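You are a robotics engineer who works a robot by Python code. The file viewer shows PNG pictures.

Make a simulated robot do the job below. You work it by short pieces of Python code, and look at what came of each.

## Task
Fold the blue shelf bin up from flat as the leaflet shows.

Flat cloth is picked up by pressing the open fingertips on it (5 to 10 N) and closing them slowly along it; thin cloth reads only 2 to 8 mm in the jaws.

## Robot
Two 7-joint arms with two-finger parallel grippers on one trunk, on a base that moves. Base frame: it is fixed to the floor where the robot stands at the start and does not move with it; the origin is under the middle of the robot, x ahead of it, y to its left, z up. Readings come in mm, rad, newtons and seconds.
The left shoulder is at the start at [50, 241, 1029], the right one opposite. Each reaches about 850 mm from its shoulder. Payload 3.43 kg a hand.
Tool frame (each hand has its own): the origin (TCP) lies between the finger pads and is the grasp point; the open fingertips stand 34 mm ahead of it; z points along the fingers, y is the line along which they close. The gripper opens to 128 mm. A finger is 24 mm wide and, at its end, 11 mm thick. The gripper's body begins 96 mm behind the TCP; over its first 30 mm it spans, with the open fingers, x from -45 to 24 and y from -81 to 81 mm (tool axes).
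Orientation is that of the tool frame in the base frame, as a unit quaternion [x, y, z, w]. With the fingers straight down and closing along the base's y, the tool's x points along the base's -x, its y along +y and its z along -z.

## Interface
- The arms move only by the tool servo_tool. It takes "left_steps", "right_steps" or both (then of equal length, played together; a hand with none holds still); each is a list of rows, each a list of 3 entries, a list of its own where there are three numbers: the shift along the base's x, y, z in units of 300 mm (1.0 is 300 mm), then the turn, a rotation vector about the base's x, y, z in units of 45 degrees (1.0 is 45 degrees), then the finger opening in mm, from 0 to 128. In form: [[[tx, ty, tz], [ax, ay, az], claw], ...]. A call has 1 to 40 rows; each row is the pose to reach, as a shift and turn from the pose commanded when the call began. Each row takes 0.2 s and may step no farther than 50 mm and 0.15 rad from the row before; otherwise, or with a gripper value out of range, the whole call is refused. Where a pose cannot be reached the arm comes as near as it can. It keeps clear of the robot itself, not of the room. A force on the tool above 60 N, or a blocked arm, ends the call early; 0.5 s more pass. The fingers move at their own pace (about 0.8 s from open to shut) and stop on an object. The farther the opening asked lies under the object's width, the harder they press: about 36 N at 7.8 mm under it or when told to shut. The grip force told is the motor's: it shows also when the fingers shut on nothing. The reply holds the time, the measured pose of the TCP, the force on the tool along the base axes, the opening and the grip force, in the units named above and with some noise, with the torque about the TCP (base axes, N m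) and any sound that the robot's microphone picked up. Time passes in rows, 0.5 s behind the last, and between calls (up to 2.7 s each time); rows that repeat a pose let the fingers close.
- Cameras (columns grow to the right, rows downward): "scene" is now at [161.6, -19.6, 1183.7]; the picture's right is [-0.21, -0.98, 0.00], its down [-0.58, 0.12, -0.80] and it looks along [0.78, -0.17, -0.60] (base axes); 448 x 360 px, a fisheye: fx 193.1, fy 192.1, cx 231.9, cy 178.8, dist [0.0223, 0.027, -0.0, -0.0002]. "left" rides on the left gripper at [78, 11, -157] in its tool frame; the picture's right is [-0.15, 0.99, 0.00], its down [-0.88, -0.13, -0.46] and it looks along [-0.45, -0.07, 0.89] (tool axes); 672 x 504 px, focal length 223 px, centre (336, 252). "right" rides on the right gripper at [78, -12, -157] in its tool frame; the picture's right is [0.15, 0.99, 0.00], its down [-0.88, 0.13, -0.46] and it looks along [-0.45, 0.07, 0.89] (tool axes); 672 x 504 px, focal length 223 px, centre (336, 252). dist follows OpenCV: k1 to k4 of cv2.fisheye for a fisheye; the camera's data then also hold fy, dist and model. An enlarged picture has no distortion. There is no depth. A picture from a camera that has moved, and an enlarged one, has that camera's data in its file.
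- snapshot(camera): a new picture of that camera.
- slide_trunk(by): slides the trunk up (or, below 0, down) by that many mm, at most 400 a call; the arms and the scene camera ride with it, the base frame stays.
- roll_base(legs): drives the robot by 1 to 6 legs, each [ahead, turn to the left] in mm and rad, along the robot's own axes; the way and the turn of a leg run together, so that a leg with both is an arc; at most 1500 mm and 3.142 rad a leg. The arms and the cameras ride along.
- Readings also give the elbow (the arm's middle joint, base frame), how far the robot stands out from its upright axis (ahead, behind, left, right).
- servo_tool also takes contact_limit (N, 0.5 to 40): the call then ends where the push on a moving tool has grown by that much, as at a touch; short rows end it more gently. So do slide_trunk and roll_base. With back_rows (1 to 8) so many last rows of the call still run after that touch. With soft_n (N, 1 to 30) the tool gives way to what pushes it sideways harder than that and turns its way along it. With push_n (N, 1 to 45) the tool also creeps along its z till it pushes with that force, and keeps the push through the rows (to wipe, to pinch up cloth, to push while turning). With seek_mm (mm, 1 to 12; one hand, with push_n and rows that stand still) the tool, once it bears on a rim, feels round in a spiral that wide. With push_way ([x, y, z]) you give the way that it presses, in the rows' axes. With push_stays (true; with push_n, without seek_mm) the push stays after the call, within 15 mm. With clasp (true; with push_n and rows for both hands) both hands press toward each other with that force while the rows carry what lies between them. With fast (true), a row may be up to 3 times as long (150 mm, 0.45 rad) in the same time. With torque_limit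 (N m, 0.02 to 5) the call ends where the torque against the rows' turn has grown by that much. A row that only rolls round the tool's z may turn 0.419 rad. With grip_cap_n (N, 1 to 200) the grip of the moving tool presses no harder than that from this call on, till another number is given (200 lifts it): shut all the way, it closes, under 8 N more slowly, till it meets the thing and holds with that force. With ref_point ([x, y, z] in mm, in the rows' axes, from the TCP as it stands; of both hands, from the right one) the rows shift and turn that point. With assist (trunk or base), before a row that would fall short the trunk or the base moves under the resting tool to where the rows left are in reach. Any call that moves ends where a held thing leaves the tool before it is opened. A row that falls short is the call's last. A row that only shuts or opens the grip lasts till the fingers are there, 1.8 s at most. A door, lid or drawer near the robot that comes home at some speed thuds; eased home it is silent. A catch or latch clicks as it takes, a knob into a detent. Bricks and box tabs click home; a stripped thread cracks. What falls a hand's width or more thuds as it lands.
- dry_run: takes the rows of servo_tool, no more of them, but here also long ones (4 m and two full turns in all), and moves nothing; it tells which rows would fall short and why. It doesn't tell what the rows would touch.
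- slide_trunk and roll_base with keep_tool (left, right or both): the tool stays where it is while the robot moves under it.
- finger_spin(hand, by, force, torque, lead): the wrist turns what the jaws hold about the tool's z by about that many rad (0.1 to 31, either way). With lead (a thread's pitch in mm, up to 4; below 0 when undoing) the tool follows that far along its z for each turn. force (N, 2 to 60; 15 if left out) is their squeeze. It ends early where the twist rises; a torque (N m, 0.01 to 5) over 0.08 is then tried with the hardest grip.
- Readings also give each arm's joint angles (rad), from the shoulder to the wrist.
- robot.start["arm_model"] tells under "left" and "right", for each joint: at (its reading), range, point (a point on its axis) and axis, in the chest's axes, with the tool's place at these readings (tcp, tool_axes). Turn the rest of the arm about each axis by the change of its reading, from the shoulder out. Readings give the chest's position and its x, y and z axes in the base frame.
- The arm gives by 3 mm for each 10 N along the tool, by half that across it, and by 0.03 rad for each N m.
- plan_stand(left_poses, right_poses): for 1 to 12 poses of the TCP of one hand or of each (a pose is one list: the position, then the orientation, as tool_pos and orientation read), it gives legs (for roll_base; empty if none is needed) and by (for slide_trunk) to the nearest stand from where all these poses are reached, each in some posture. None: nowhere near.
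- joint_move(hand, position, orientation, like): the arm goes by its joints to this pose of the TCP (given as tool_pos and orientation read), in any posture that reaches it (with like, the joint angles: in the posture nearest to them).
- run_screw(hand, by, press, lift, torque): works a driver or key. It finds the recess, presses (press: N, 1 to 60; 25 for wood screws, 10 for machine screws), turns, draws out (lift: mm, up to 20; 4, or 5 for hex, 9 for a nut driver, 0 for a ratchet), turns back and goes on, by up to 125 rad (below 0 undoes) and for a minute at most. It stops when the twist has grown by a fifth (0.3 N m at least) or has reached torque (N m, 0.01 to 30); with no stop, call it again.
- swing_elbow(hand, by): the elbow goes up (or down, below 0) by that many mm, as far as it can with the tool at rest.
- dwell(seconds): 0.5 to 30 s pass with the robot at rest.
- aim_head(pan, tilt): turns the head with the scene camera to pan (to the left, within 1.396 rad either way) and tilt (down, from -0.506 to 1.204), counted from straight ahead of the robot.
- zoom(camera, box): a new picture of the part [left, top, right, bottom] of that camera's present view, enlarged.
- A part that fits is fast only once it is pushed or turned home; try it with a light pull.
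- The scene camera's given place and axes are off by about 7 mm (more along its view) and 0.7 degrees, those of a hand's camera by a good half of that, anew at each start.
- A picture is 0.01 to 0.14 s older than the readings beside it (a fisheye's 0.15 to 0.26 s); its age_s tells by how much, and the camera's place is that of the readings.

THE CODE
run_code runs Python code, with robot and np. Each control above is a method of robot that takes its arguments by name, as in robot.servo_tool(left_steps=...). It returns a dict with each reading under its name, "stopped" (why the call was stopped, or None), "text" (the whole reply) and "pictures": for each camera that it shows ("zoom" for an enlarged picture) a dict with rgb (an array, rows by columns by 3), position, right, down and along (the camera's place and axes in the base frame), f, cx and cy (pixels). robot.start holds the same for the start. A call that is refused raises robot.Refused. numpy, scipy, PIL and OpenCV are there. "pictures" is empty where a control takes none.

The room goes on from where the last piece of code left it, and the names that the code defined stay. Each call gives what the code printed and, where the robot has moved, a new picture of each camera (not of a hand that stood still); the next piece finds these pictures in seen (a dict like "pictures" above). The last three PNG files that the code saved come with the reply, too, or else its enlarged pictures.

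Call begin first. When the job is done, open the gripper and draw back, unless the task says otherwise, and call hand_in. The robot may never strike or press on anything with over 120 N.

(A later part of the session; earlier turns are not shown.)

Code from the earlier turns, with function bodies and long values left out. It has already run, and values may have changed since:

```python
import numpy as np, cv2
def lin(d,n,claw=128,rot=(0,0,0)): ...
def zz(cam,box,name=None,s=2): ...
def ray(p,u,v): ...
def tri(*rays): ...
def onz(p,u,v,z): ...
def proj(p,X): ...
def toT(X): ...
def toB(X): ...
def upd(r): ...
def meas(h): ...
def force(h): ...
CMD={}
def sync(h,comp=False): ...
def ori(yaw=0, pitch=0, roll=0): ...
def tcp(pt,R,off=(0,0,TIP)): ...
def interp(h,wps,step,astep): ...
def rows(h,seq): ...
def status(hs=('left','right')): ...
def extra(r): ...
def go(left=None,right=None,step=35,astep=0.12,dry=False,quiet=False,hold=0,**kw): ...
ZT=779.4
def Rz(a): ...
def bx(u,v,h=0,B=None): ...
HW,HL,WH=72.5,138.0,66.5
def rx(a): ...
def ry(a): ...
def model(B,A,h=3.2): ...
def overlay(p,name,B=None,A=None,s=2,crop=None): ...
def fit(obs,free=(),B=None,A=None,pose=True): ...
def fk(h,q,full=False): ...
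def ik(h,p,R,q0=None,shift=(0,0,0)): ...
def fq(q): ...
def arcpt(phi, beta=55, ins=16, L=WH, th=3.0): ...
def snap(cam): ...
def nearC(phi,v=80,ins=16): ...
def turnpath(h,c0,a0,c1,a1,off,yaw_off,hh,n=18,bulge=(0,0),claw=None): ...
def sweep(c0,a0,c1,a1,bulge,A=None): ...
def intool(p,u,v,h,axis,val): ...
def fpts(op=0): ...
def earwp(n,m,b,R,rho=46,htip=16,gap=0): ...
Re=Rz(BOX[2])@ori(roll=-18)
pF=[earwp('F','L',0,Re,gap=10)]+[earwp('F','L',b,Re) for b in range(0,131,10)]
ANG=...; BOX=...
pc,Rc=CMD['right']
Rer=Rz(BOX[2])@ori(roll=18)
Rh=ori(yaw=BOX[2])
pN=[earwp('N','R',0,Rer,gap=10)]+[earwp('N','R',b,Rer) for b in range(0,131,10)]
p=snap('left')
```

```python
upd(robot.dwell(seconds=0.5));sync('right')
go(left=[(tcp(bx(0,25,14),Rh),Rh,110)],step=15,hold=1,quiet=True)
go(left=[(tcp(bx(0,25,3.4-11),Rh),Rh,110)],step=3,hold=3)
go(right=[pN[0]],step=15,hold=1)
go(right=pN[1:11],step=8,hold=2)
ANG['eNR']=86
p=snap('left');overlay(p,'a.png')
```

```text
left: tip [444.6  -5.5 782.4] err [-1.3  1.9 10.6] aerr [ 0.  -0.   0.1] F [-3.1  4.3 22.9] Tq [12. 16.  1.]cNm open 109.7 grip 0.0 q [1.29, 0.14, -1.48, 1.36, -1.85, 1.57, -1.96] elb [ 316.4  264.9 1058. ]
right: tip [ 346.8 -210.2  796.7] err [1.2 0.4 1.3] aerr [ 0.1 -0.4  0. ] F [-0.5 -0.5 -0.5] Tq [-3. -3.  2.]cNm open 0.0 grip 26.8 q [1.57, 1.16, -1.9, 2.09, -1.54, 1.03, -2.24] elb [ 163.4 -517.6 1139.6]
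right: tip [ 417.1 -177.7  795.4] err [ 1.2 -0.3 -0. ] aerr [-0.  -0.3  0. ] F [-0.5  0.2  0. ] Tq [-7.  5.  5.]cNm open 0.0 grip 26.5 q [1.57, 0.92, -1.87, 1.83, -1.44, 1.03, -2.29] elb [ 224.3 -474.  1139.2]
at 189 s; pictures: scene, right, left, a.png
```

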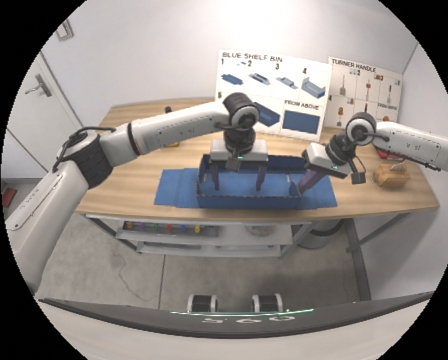

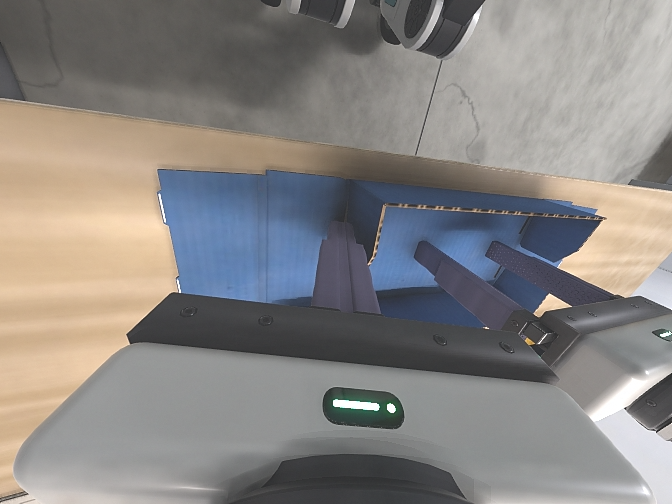

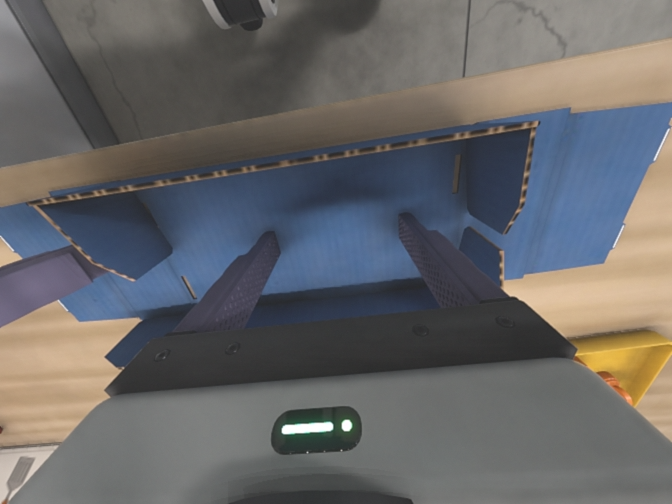

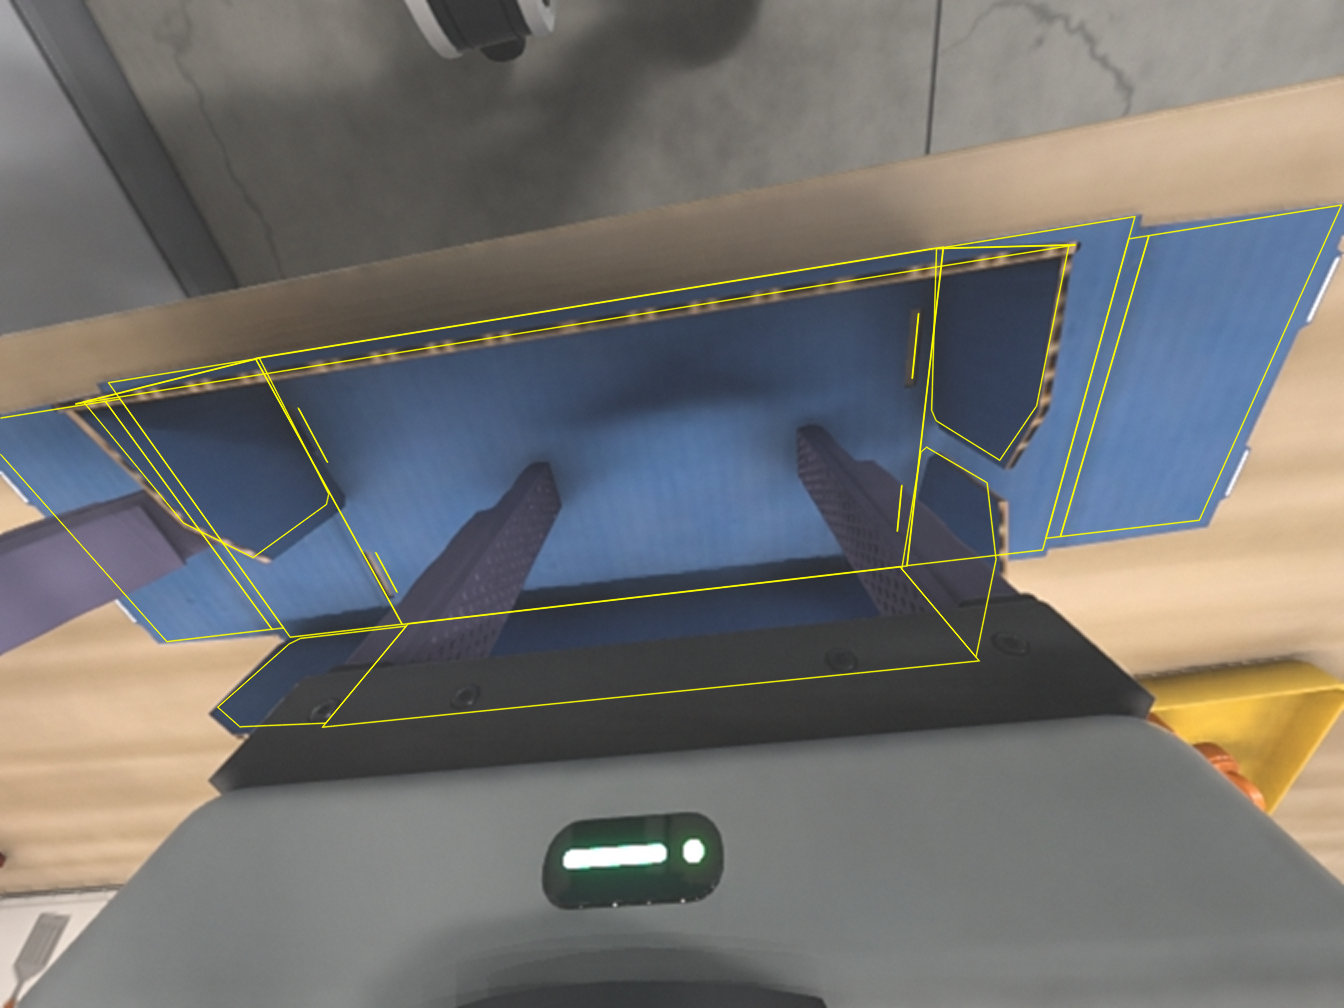

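```python
go(right=[earwp('N','R',b,Rer) for b in (100,110,120,126)],step=6,hold=3)
go(right=[earwp('N','R',b,Rer) for b in range(120,59,-10)],step=10,hold=1,quiet=True)
pF=[earwp('F','R',0,Rer,gap=10)]+[earwp('F','R',b,Rer) for b in range(0,131,10)]
go(right=[(CMD['right'][0]+[0,-15,80],Rer,0),(pF[0][0]+[0,0,80],Rer,0)],step=25,quiet=True)
go(right=[pF[0]],step=15,hold=1)
go(right=pF[1:11],step=8,hold=2)
ANG['eFR']=88;ANG['eNR']=84
p=snap('left');overlay(p,'a.png');overlay(snap('right'),'b.png')
```

```text
right: tip [ 418.5 -151.1  795.5] err [1.2 1.3 0.1] aerr [-0.  -0.3  0. ] F [-0.2 -0.6 -0.2] Tq [-4.  0.  2.]cNm open 0.0 grip 27.5 q [1.57, 0.86, -1.86, 1.82, -1.46, 1.03, -2.22] elb [ 242.3 -463.5 1135.4]
right: tip [ 538.3 -214.8  795.7] err [0.6 0.  0.3] aerr [ 0.1 -0.4  0. ] F [ 0.5 -0.6 -0.2] Tq [-1.  2.  0.]cNm open 0.0 grip 26.9 q [1.54, 0.69, -1.82, 1.2, -1.2, 1.16, -2.71] elb [ 273.1 -422.6 1125.2]
right: tip [ 469.3 -179.1  794.5] err [ 0.4 -0.6 -0.9] aerr [-0.  -0.4  0. ] F [ 0.8 -1.  -0.2] Tq [-1. -1. -5.]cNm open 0.0 grip 26.9 q [1.58, 0.81, -1.85, 1.59, -1.33, 1.07, -2.43] elb [ 249.9 -454.9 1132.8]
at 202 s; pictures: scene, right, a.png, b.png
```

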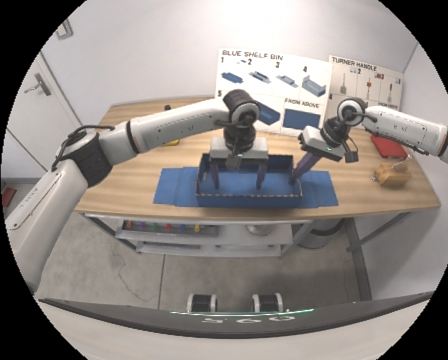

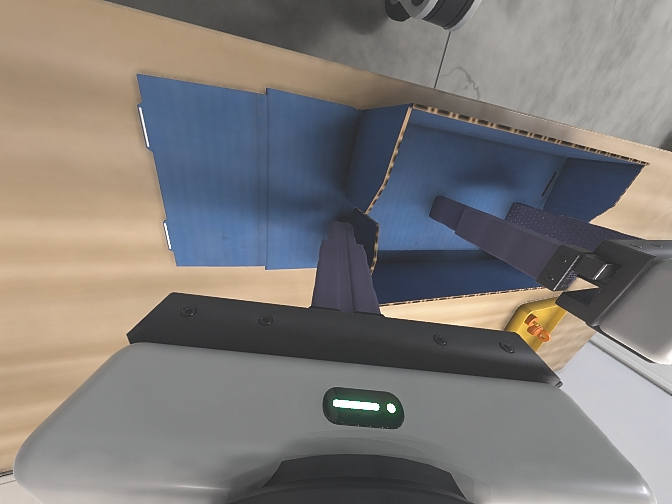

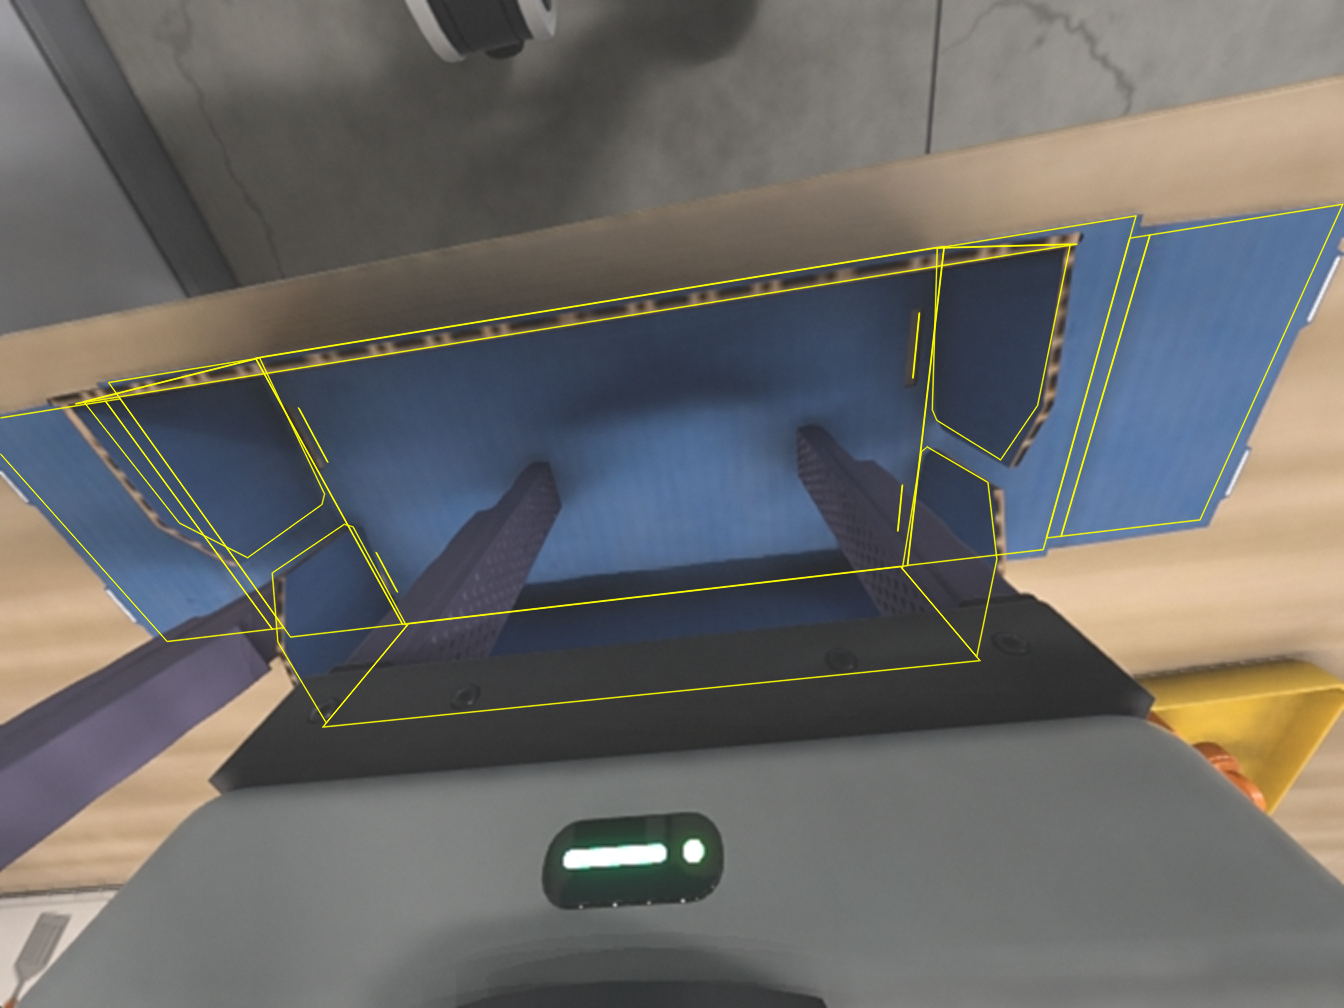

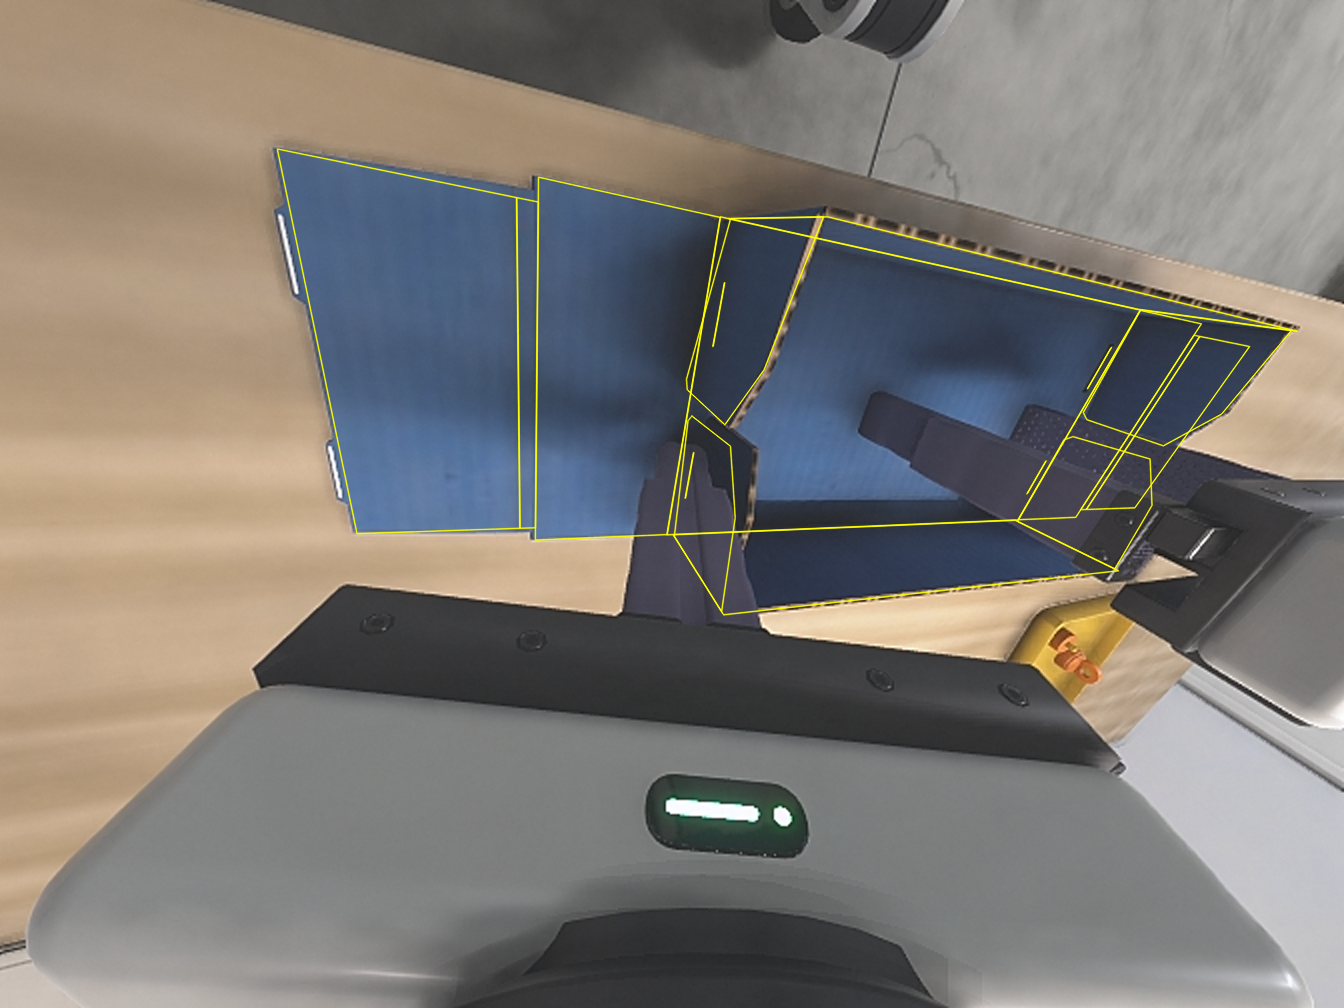

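```python
go(right=[earwp('F','R',b,Rer) for b in (100,110,120,127)],step=6,hold=3)
go(right=[earwp('F','R',b,Rer) for b in range(120,59,-10)],step=10,hold=1,quiet=True)
go(right=[(tcp(bx(30,-200,90),Rer),Rer,0)],step=20,hold=2)
ANG['eFR']=84;ANG['eNR']=82
p=snap('left');overlay(p,'a.png');pr=zz('right',[220,100,520,325],'b.png')
```

```text
right: tip [ 469.5 -152.1  794.9] err [ 0.7  0.8 -0.5] aerr [-0.  -0.3 -0.1] F [ 0.8 -2.2  0.2] Tq [-4. -1. -1.]cNm open 0.0 grip 26.7 q [1.57, 0.75, -1.85, 1.59, -1.35, 1.06, -2.36] elb [ 262.9 -440.5 1131.2]
right: tip [ 471.  -232.6  868.4] err [-0.2  0.3 -1. ] aerr [ 0.1 -0.3 -0.1] F [-0.3  0.1 -0.9] Tq [ 2.  1. -1.]cNm open 0.0 grip 26.3 q [1.7, 0.94, -1.81, 1.59, -1.24, 1.25, -2.53] elb [ 218.3 -480.1 1161.2]
at 208 s; pictures: scene, right, a.png, b.png
```

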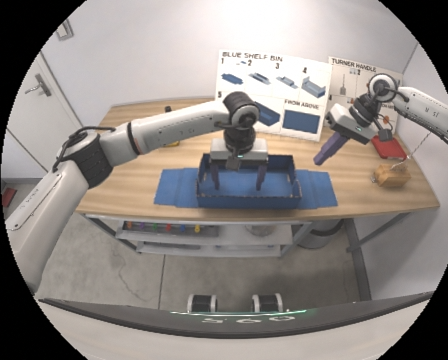

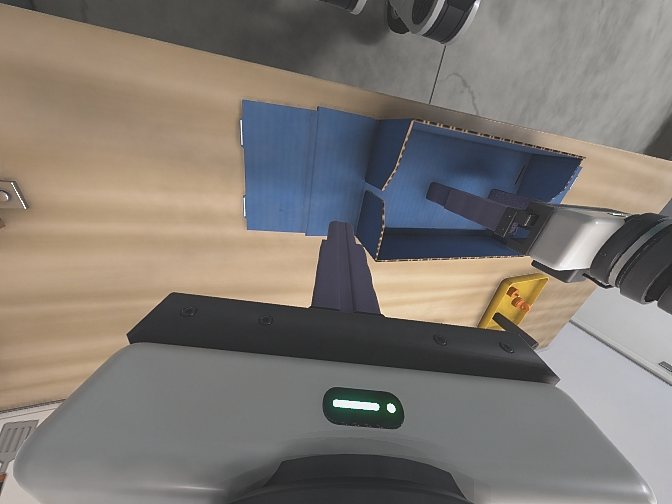

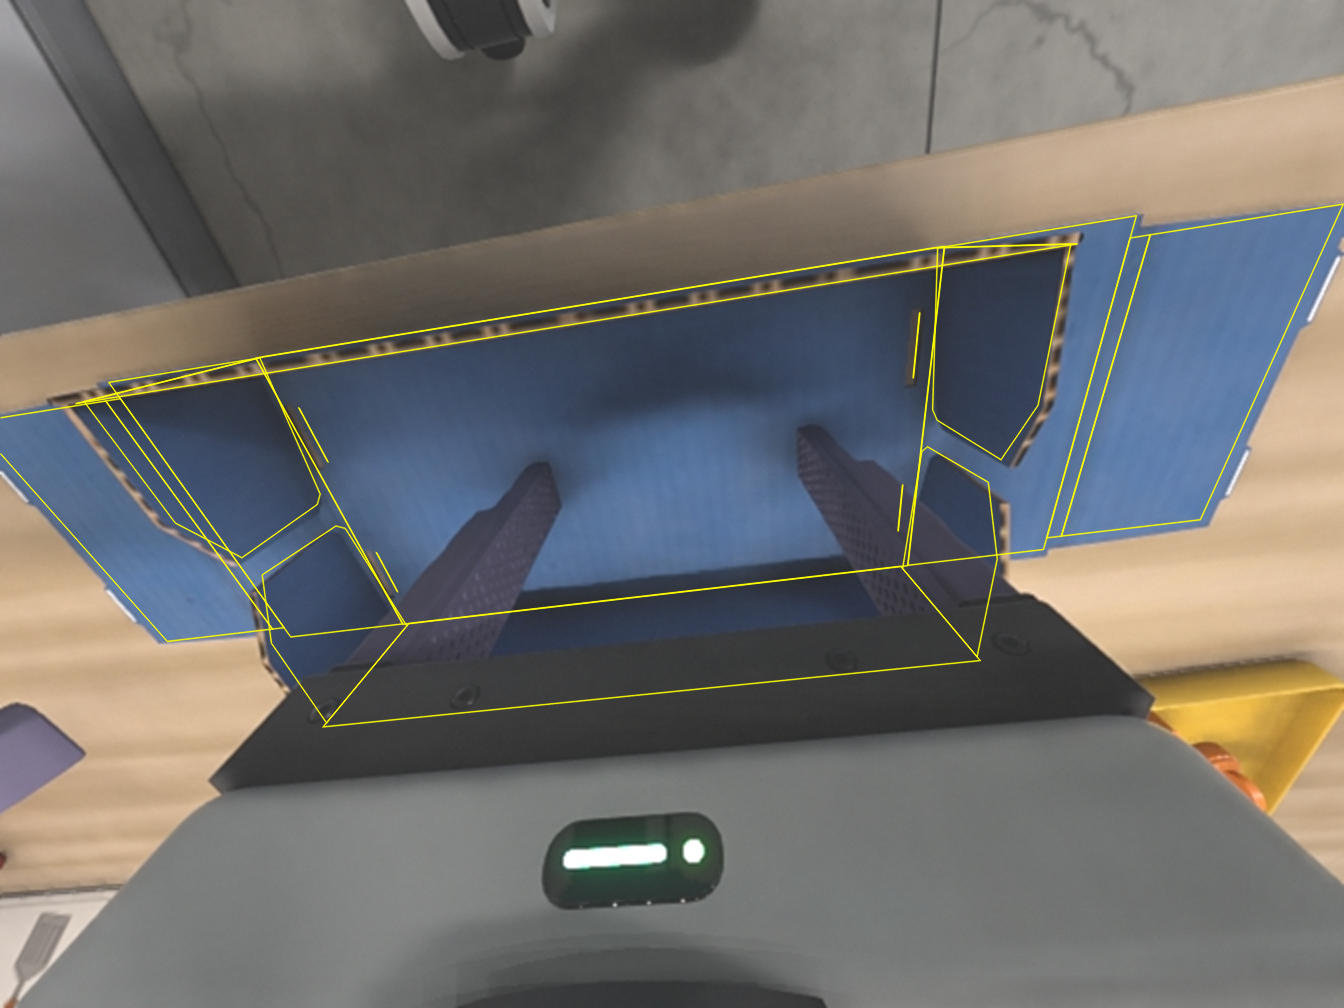

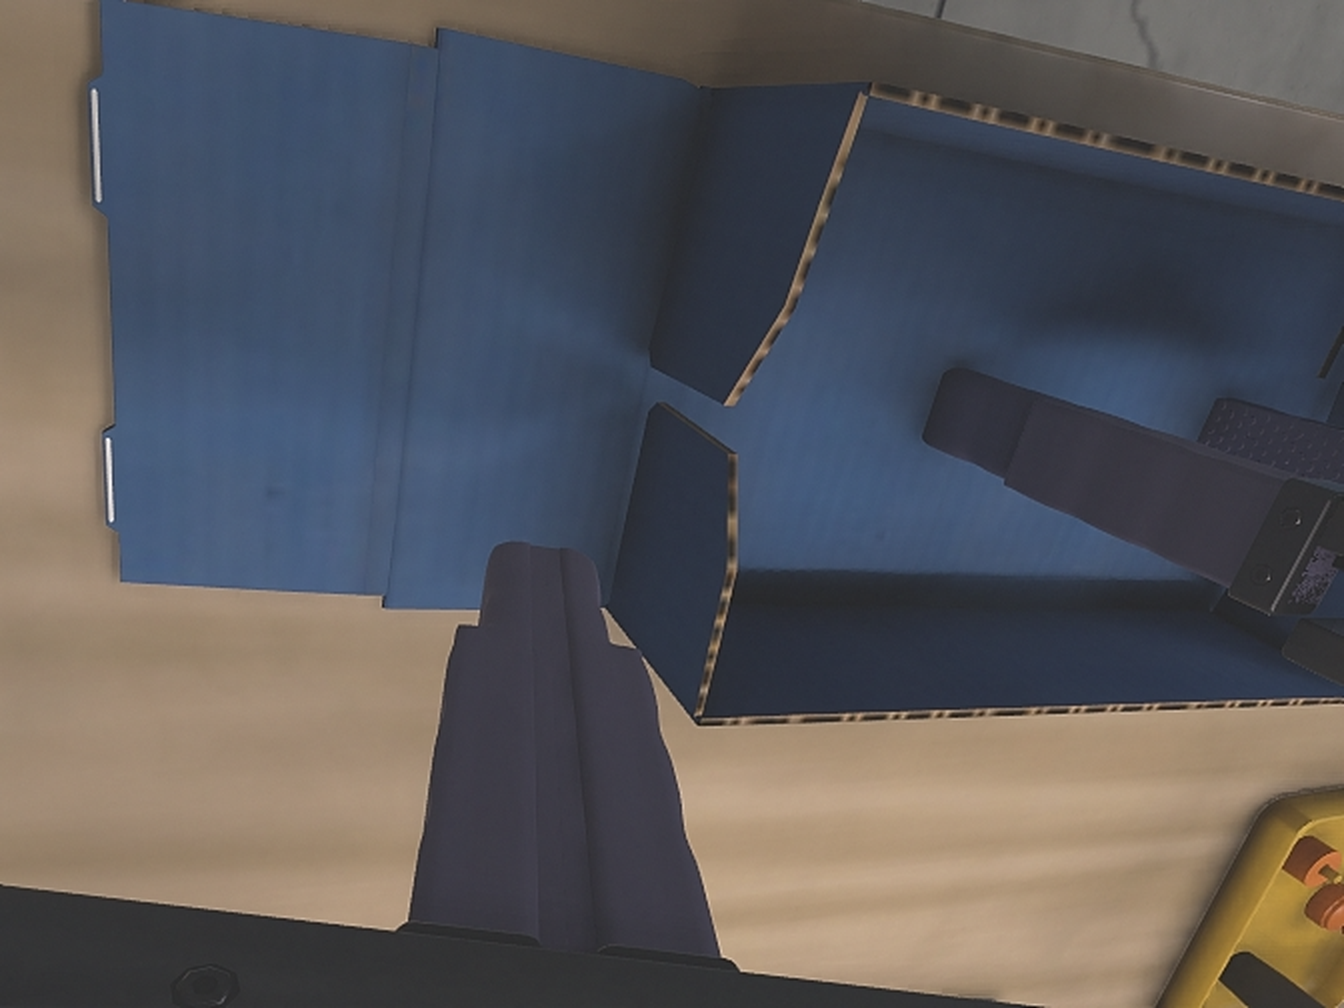

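```python
pr=snap('right');pl=snap('left');sc=snap('scene')
for p_,uvs in((pr,[(0,29),(200,67),(672,157)]),(pl,[(0,167),(336,105),(672,39)])):
    for uv in uvs: print(toT(onz(p_,*uv,ZT)))
print('latch',toT(onz(pr,10,195,ZT)))
ps=zz('scene',[350,110,448,210],'a.png')
print(toT(onz(sc,375,182,ZT)),toT(onz(sc,405,187,ZT)))
```

```text
[ 357.5 -461.2  779.4]
[ 355.7 -342.2  779.4]
[342.6 535.5 779.4]
[ 344.  -269.7  779.4]
[347.7   9.5 779.4]
[348.5 233.  779.4]
latch [ 472.7 -500.9  779.4]
[ 457.2 -530.2  779.4] [ 431.8 -687.3  779.4]
at 208 s; pictures: a.png
```

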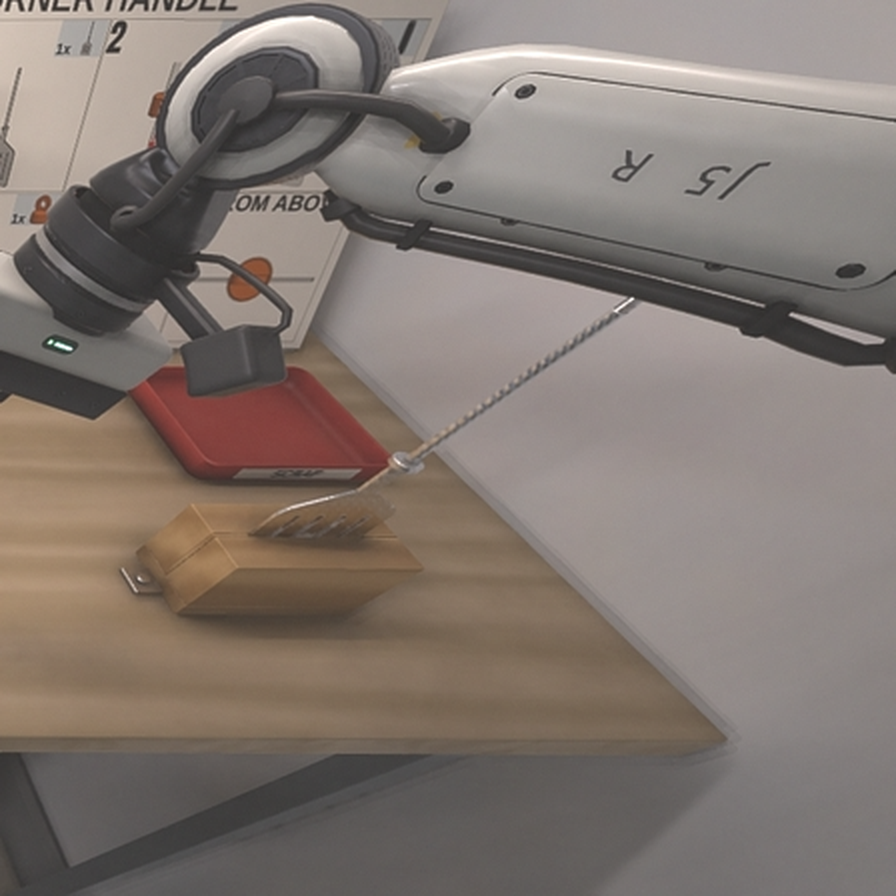

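```python
go(right=[(tcp(bx(-20,-230,130),Rer),Rer,0)],step=20,quiet=True)
pc,Rc=CMD['left']
go(left=[(pc+[0,0,22],Rc)],step=6,hold=1)
Rh=ori(yaw=-0.5)
go(left=[(tcp(bx(-40,0,14),Rh),Rh,110)],step=10,hold=1)
go(left=[(tcp([323,-32,ZT+14],Rh),Rh,110)],step=5,hold=2)
go(left=[(tcp([380+18,-32+25,ZT+14],Rh),Rh,110)],step=10,hold=2)
BOX=[380,-32,-0.5]
p=snap('left');overlay(p,'a.png')
```

```text
left: tip [444.6  -5.2 793.4] err [-1.2  2.2 -0.4] aerr [-0.   0.1  0. ] F [ 0.4  0.4 -0.3] Tq [-3.  1. -2.]cNm open 109.7 grip 0.0 q [1.31, 0.15, -1.46, 1.38, -1.83, 1.59, -1.95] elb [ 320.8  269.2 1063. ]
left: tip [403.8 -30.1 794.8] err [-1.6  1.4  1.4] aerr [ 0.  -0.1 -0.2] F [-0.2 -0.6 -0.1] Tq [ 1. -1.  0.]cNm open 109.7 grip 0.0 q [1.3, 0.12, -1.48, 1.49, -1.85, 1.6, -1.8] elb [ 320.8  258.5 1060.1]
left: tip [322.9 -31.  793.7] err [-0.1  1.1  0.3] aerr [-0.1 -0.  -0.2] F [ 0.2  1.5 -0.4] Tq [-2. -2. -2.]cNm open 109.7 grip 0.1 q [1.26, 0.16, -1.51, 1.79, -1.87, 1.64, -1.54] elb [ 314.5  268.7 1047.8]
left: tip [396.6  -5.2 794.3] err [-1.3  1.8  0.9] aerr [-0.   0.1 -0.2] F [-0.3  0.4  0. ] Tq [ 0. -1.  0.]cNm open 109.7 grip 0.1 q [1.28, 0.2, -1.47, 1.59, -1.85, 1.61, -1.79] elb [ 316.9  285.3 1056.5]
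at 218 s; pictures: scene, right, left, a.png
```

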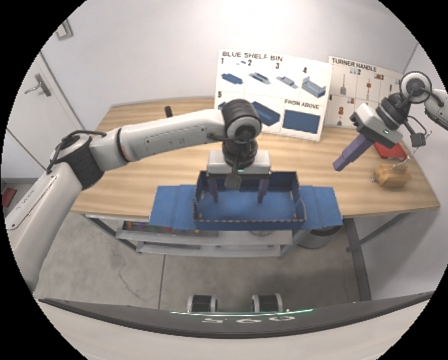

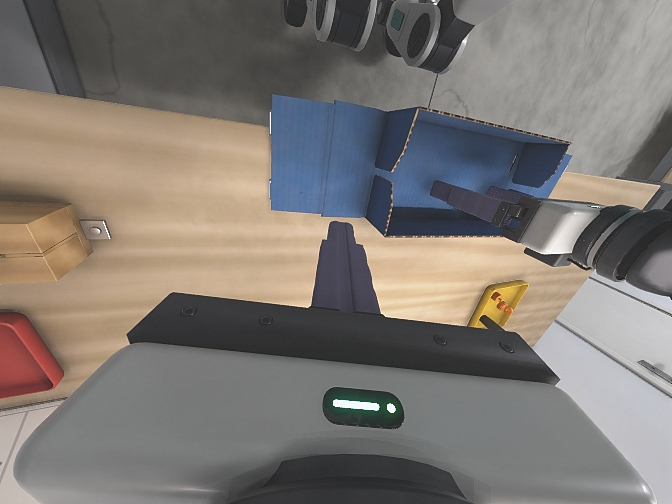

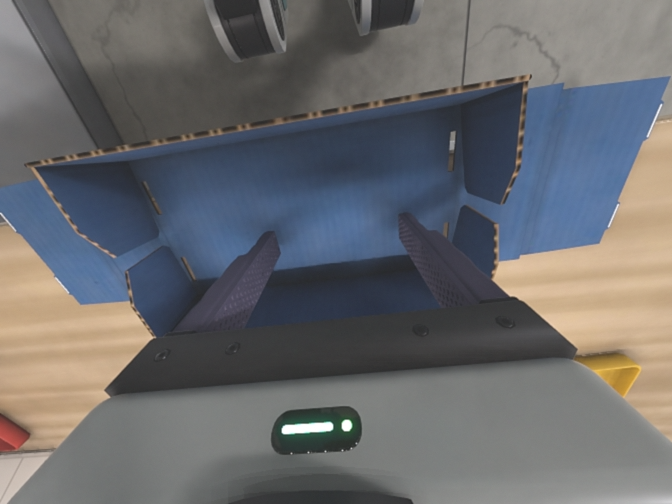

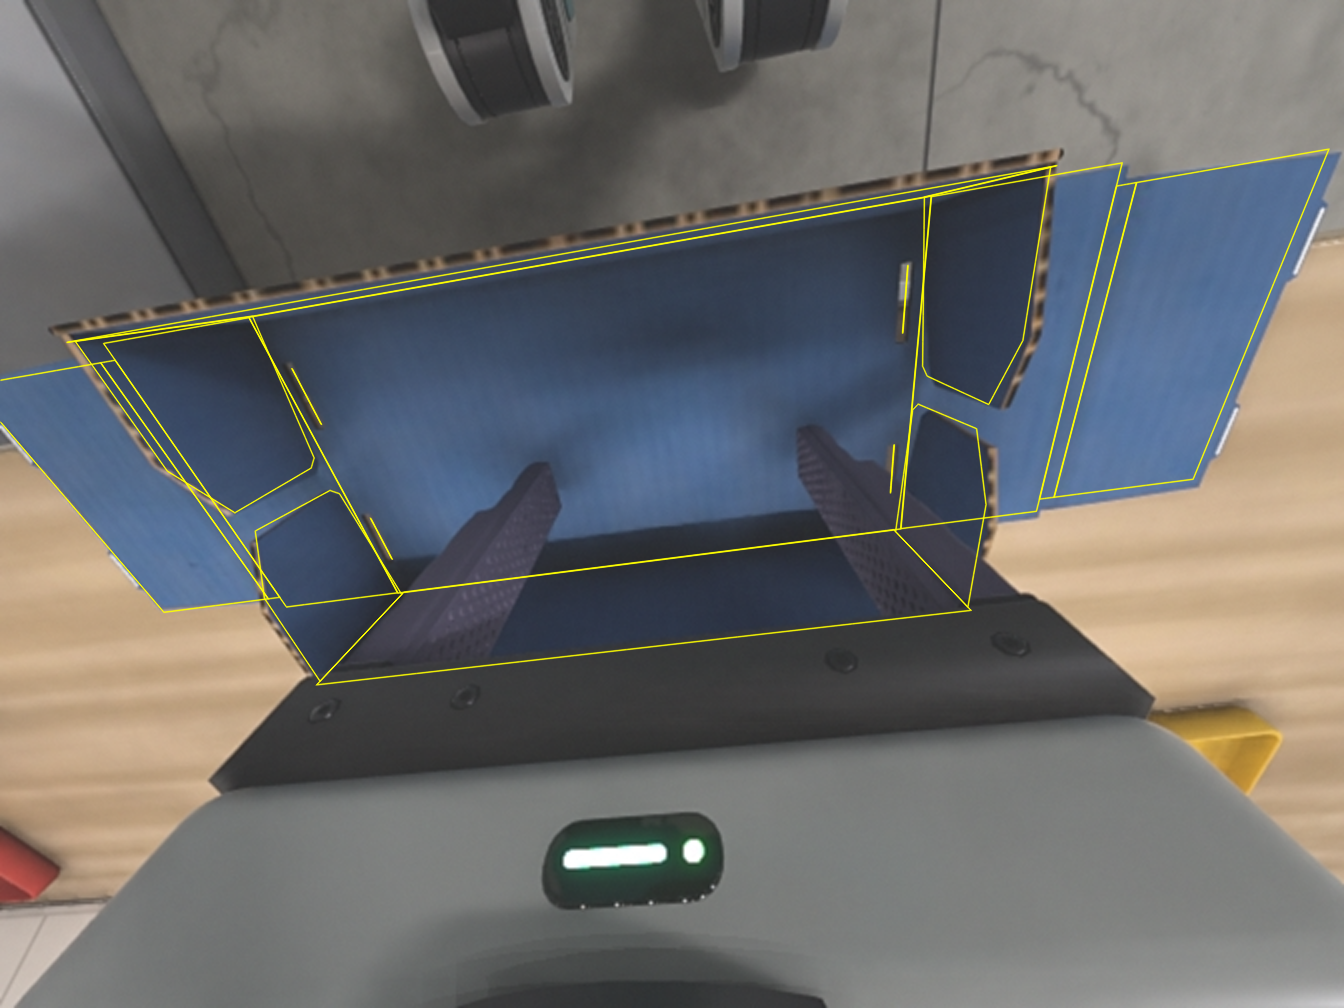

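```python
BOX=[380.5,-32,-0.5]
go(left=[(tcp(bx(18,25,3.4-10),Rh),Rh,110)],step=3,hold=2)
def endR(m,tilt): 
    t=1 if m=='L' else -1
    return Rz(BOX[2])@ori(roll=-t*tilt)
def endwp(m,o,h,u,tilt=40,op=0):
    # o: outward from the end crease; leading corner = back of the inner finger
    t=1 if m=='L' else -1;R=endR(m,tilt)
    return (tcp(bx(u,t*(HL+o),h),R,(0,-t*(10+op/2),34)),R,op)
U0=-55
app=[endwp('R',160,60,U0),endwp('R',165,-20,U0),endwp('R',130,-22,U0)]
def endarc(m,phis):
    out=[]
    for ph in phis:
        ins=np.interp(ph,[0,52,85],[20,20,85]);u=np.interp(ph,[0,25,55],[U0,U0,0])
        o,h=arcpt(ph,beta=50,ins=ins,L=143,th=2.0)
        out.append(endwp(m,o,h-1.2,u))
    return out
r=go(right=app+endarc('R',range(0,91,10)),dry=True)
if 'every row' in r['text']:
    go(right=app[:1],step=20,hold=1)
    go(right=app[1:],step=5,contact_limit=5)
```

```text
left: tip [396.4  -5.7 782.6] err [-2.3  1.4  9.8] aerr [ 0.1  0.  -0.2] F [-4.4  4.  21.3] Tq [11. 13.  6.]cNm open 109.7 grip 0.0 q [1.27, 0.2, -1.49, 1.57, -1.87, 1.59, -1.8] elb [ 316.3  283.  1049.8]
right hand would fall short: row 7, 8, 9, 10 (row 7: joint 7 at its end (1 is at the shoulder); short by 17.0 mm and 0.017 rad; another posture of the arm reaches the last pose; with assist the robot looks for a place from which the rows are in reach)
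at 220 s; pictures: scene, left
```

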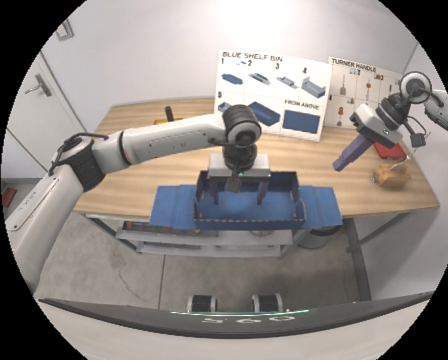

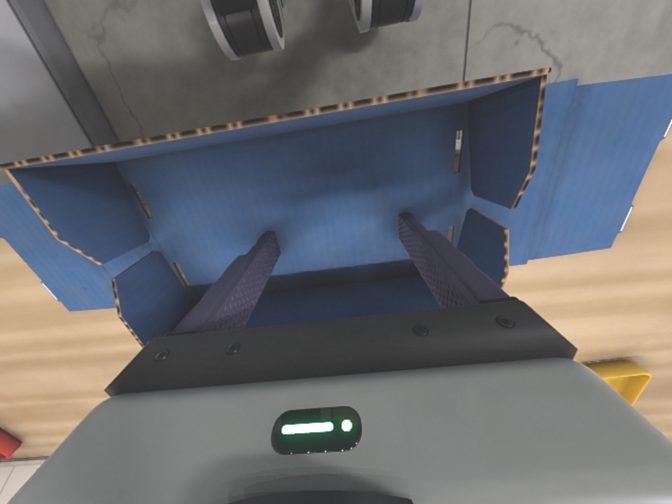

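```python
status(['right'])
r=upd(robot.swing_elbow(hand='right',by=-130));extra(r);status(['right'])
r=go(right=app+endarc('R',range(0,91,10)),dry=True)
```

```text
right: tip [ 420.8 -260.7  908.5] err [ 0.3  1.2 -0.9] aerr [ 0.1 -0.3 -0.1] F [-0.8 -0.6  0. ] Tq [-1.  1.  2.]cNm open 0.0 grip 27.1 q [1.78, 1.13, -1.77, 1.79, -1.23, 1.34, -2.49] elb [ 171.  -511.5 1171.7]
right: tip [ 420.9 -260.7  909. ] err [ 0.4  1.1 -0.4] aerr [ 0.2 -0.3 -0.1] F [-0.4  0.1  0.7] Tq [-1. -3.  1.]cNm open 0.0 grip 26.5 q [0.94, 0.94, -0.63, 1.79, -1.6, 1.82, -2.42] elb [ 185.1 -483.2 1038. ]
right hand would fall short: row 7, 8, 9, 10 (row 7: joint 7 at its end (1 is at the shoulder); short by 17.0 mm and 0.017 rad; another posture of the arm reaches the last pose; with assist the robot looks for a place from which the rows are in reach)
at 222 s; pictures: scene
```

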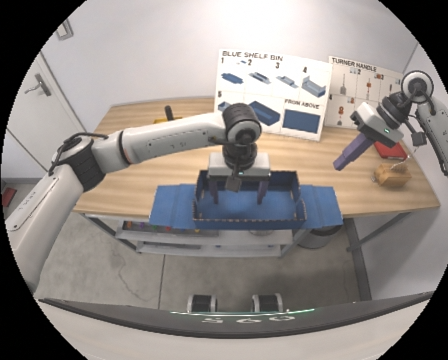

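```python
def endR4(m,tilt=40):
    t=1 if m=='L' else -1
    return Rz(BOX[2])@ori(yaw=t*90,roll=-t*tilt)
def endwp4(m,o,h,u,tilt=40):
    t=1 if m=='L' else -1;R=endR4(m,tilt)
    return (tcp(bx(u,t*(HL+o),h),R,(12,0,34)),R,0)
print(endR4('R')*100)
U0=-58
def endarc(m,phis):
    out=[]
    for ph in phis:
        ins=np.interp(ph,[0,52,85],[20,20,85]);u=np.interp(ph,[0,25,55],[U0,U0,0])
        o,h=arcpt(ph,beta=50,ins=ins,L=142,th=2.0)
        out.append(endwp4(m,o,h-1.2,u))
    return out
def appr(m): return [endwp4(m,120,110,-30,30),endwp4(m,160,50,U0),endwp4(m,165,-22,U0),endwp4(m,130,-24,U0)]
app=appr('R')
r=go(right=app+endarc('R',range(0,91,10)),dry=True)
if 'every row' in r['text']:
    go(right=app[:2],step=20,hold=1)
    go(right=app[2:],step=5,contact_limit=5)
```

```text
[[  0.7 100.    0.6]
 [ 76.6  -0.9  64.3]
 [ 64.3   0.  -76.6]]
every row is in reach
right: tip [ 319.8 -338.6  821.2] err [-0.   0.2 -0.4] aerr [-0.3 -0.1  0.1] F [ 1.  -0.3  0.3] Tq [0. 0. 2.]cNm open 0.0 grip 26.9 q [0.31, 1.57, -0.67, 1.77, -0.9, 1.16, -1.64] elb [  41.  -549.3 1131.3]
right: tip [ 321.3 -307.6  748.5] err [1.2 1.2 0.9] aerr [-0.3 -0.1  0.1] F [0.1 0.7 0.3] Tq [ 1. -5.  3.]cNm open 0.0 grip 26.4 q [0.28, 1.39, -0.73, 1.73, -1.06, 1.06, -1.62] elb [  55.8 -540.6 1079. ]
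at 231 s; pictures: scene, right
```

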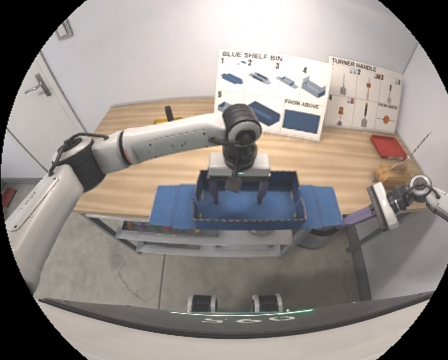

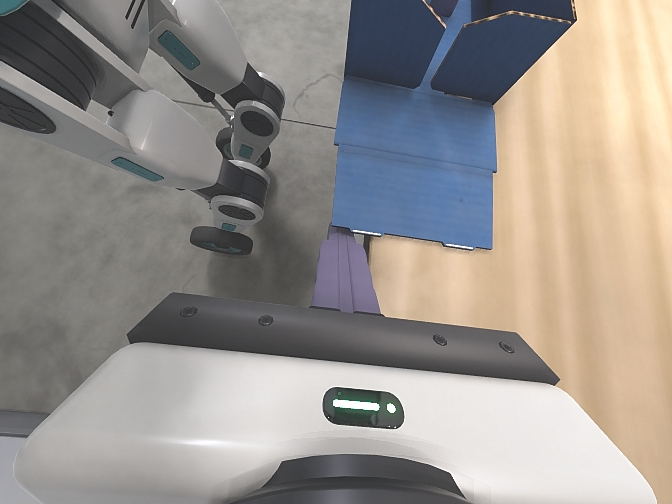

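```python
go(right=endarc('R',range(0,26,5)),step=8,hold=2)
go(right=endarc('R',range(30,56,5)),step=10,hold=2)
ANG['dR']=50;ANG['sR']=3;ANG['fR']=3
p=snap('left');overlay(p,'a.png')
```

```text
right: tip [ 320.6 -294.3  815.7] err [ 0.4  1.2 -0.8] aerr [-0.3 -0.1  0.1] F [-0.2 -0.6 -0.8] Tq [-2.  2. -1.]cNm open 0.0 grip 26.8 q [0.33, 1.51, -0.67, 1.88, -1.01, 1.11, -1.49] elb [  48.  -545.9 1114.5]
right: tip [ 379.8 -248.1  866.4] err [ 1.2 -0.5 -1.2] aerr [-0.3 -0.1  0.1] F [-0.5 -1.2 -1.1] Tq [-7. -0. -2.]cNm open 0.0 grip 26.6 q [0.61, 1.23, -0.63, 1.82, -1.2, 1.35, -1.17] elb [  99.9 -526.8 1055.3]
at 237 s; pictures: scene, right, a.png
```

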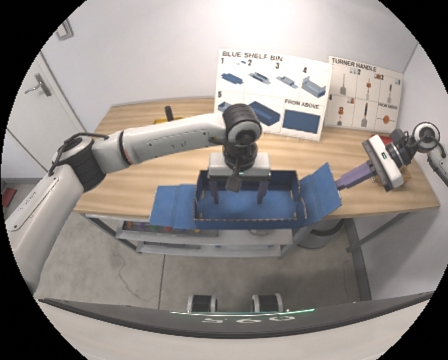

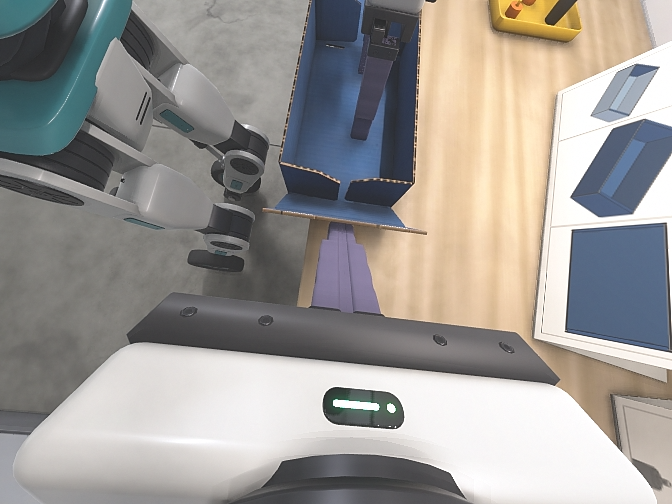

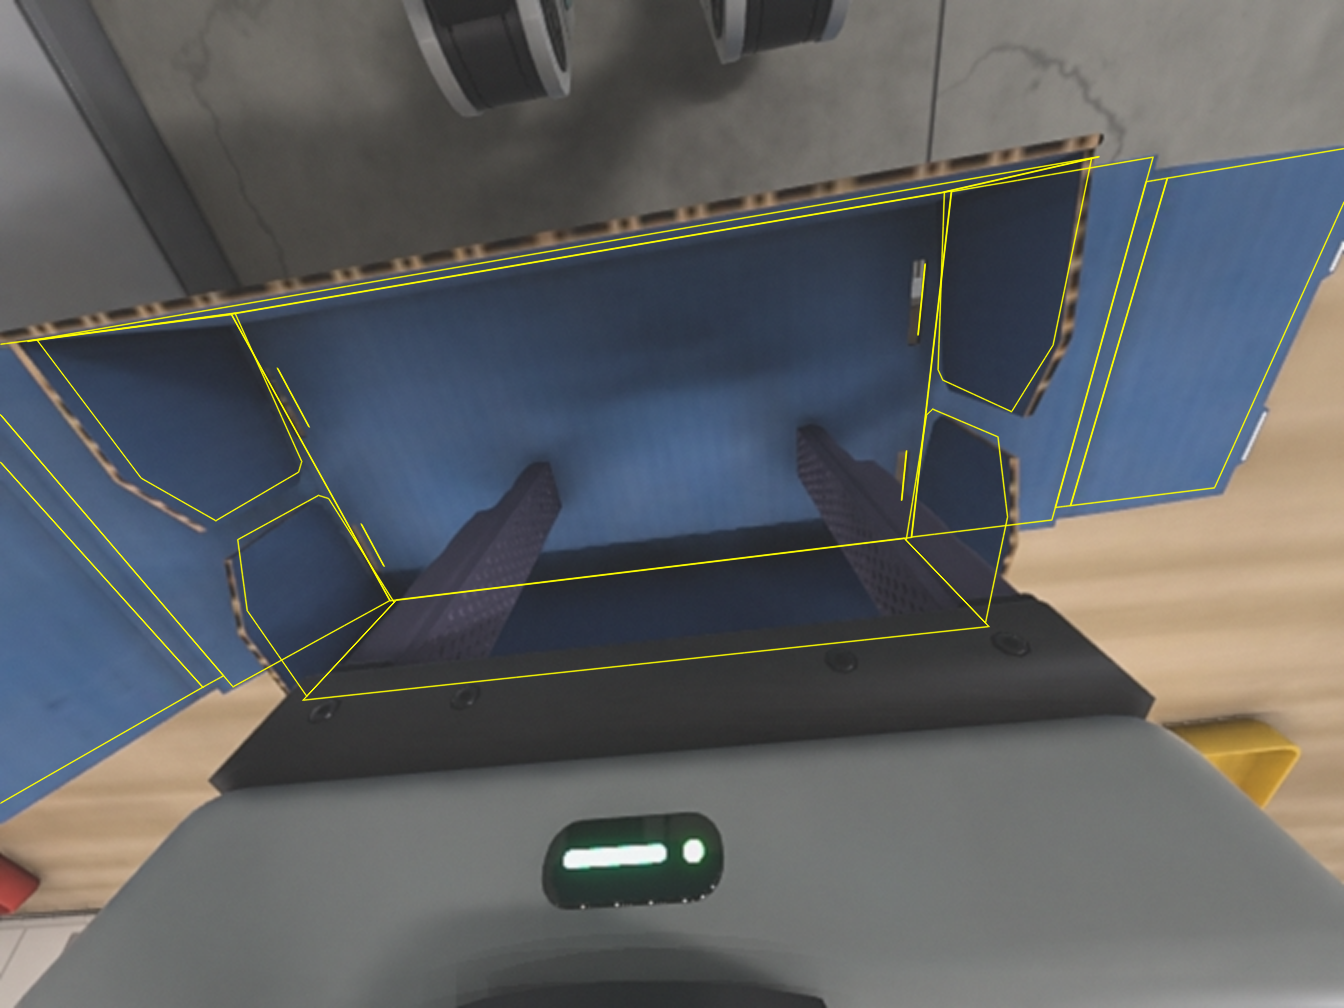

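```python
go(right=endarc('R',range(60,86,5)),step=8,hold=3)
go(right=endarc('R',[88,90]),step=2,hold=4)
ANG['dR']=90;ANG['sR']=0;ANG['fR']=0;ANG['eNR']=ANG['eFR']=90
p=snap('left');overlay(p,'a.png')
ps=zz('scene',[250,130,370,240],'b.png')
```

```text
right: tip [ 379.  -185.8  829.7] err [-0.2  0.5 -0.5] aerr [-0.3 -0.1  0.1] F [ 0.  -1.6 -0.8] Tq [-4. -3.  0.]cNm open 0.0 grip 26.7 q [0.61, 1.09, -0.71, 1.89, -1.37, 1.26, -1.04] elb [ 125.4 -512.8 1022.9]
right: tip [ 379.4 -185.2  830.3] err [ 0.2 -3.7 -0.1] aerr [-0.7 -0.1  0.1] F [ 0.1 -7.1 -0.3] Tq [-14.  -2.  -1.]cNm open 0.0 grip 27.1 q [0.61, 1.09, -0.71, 1.89, -1.38, 1.26, -1.02] elb [ 121.2 -509.2 1022.5]
at 241 s; pictures: scene, right, a.png, b.png
```

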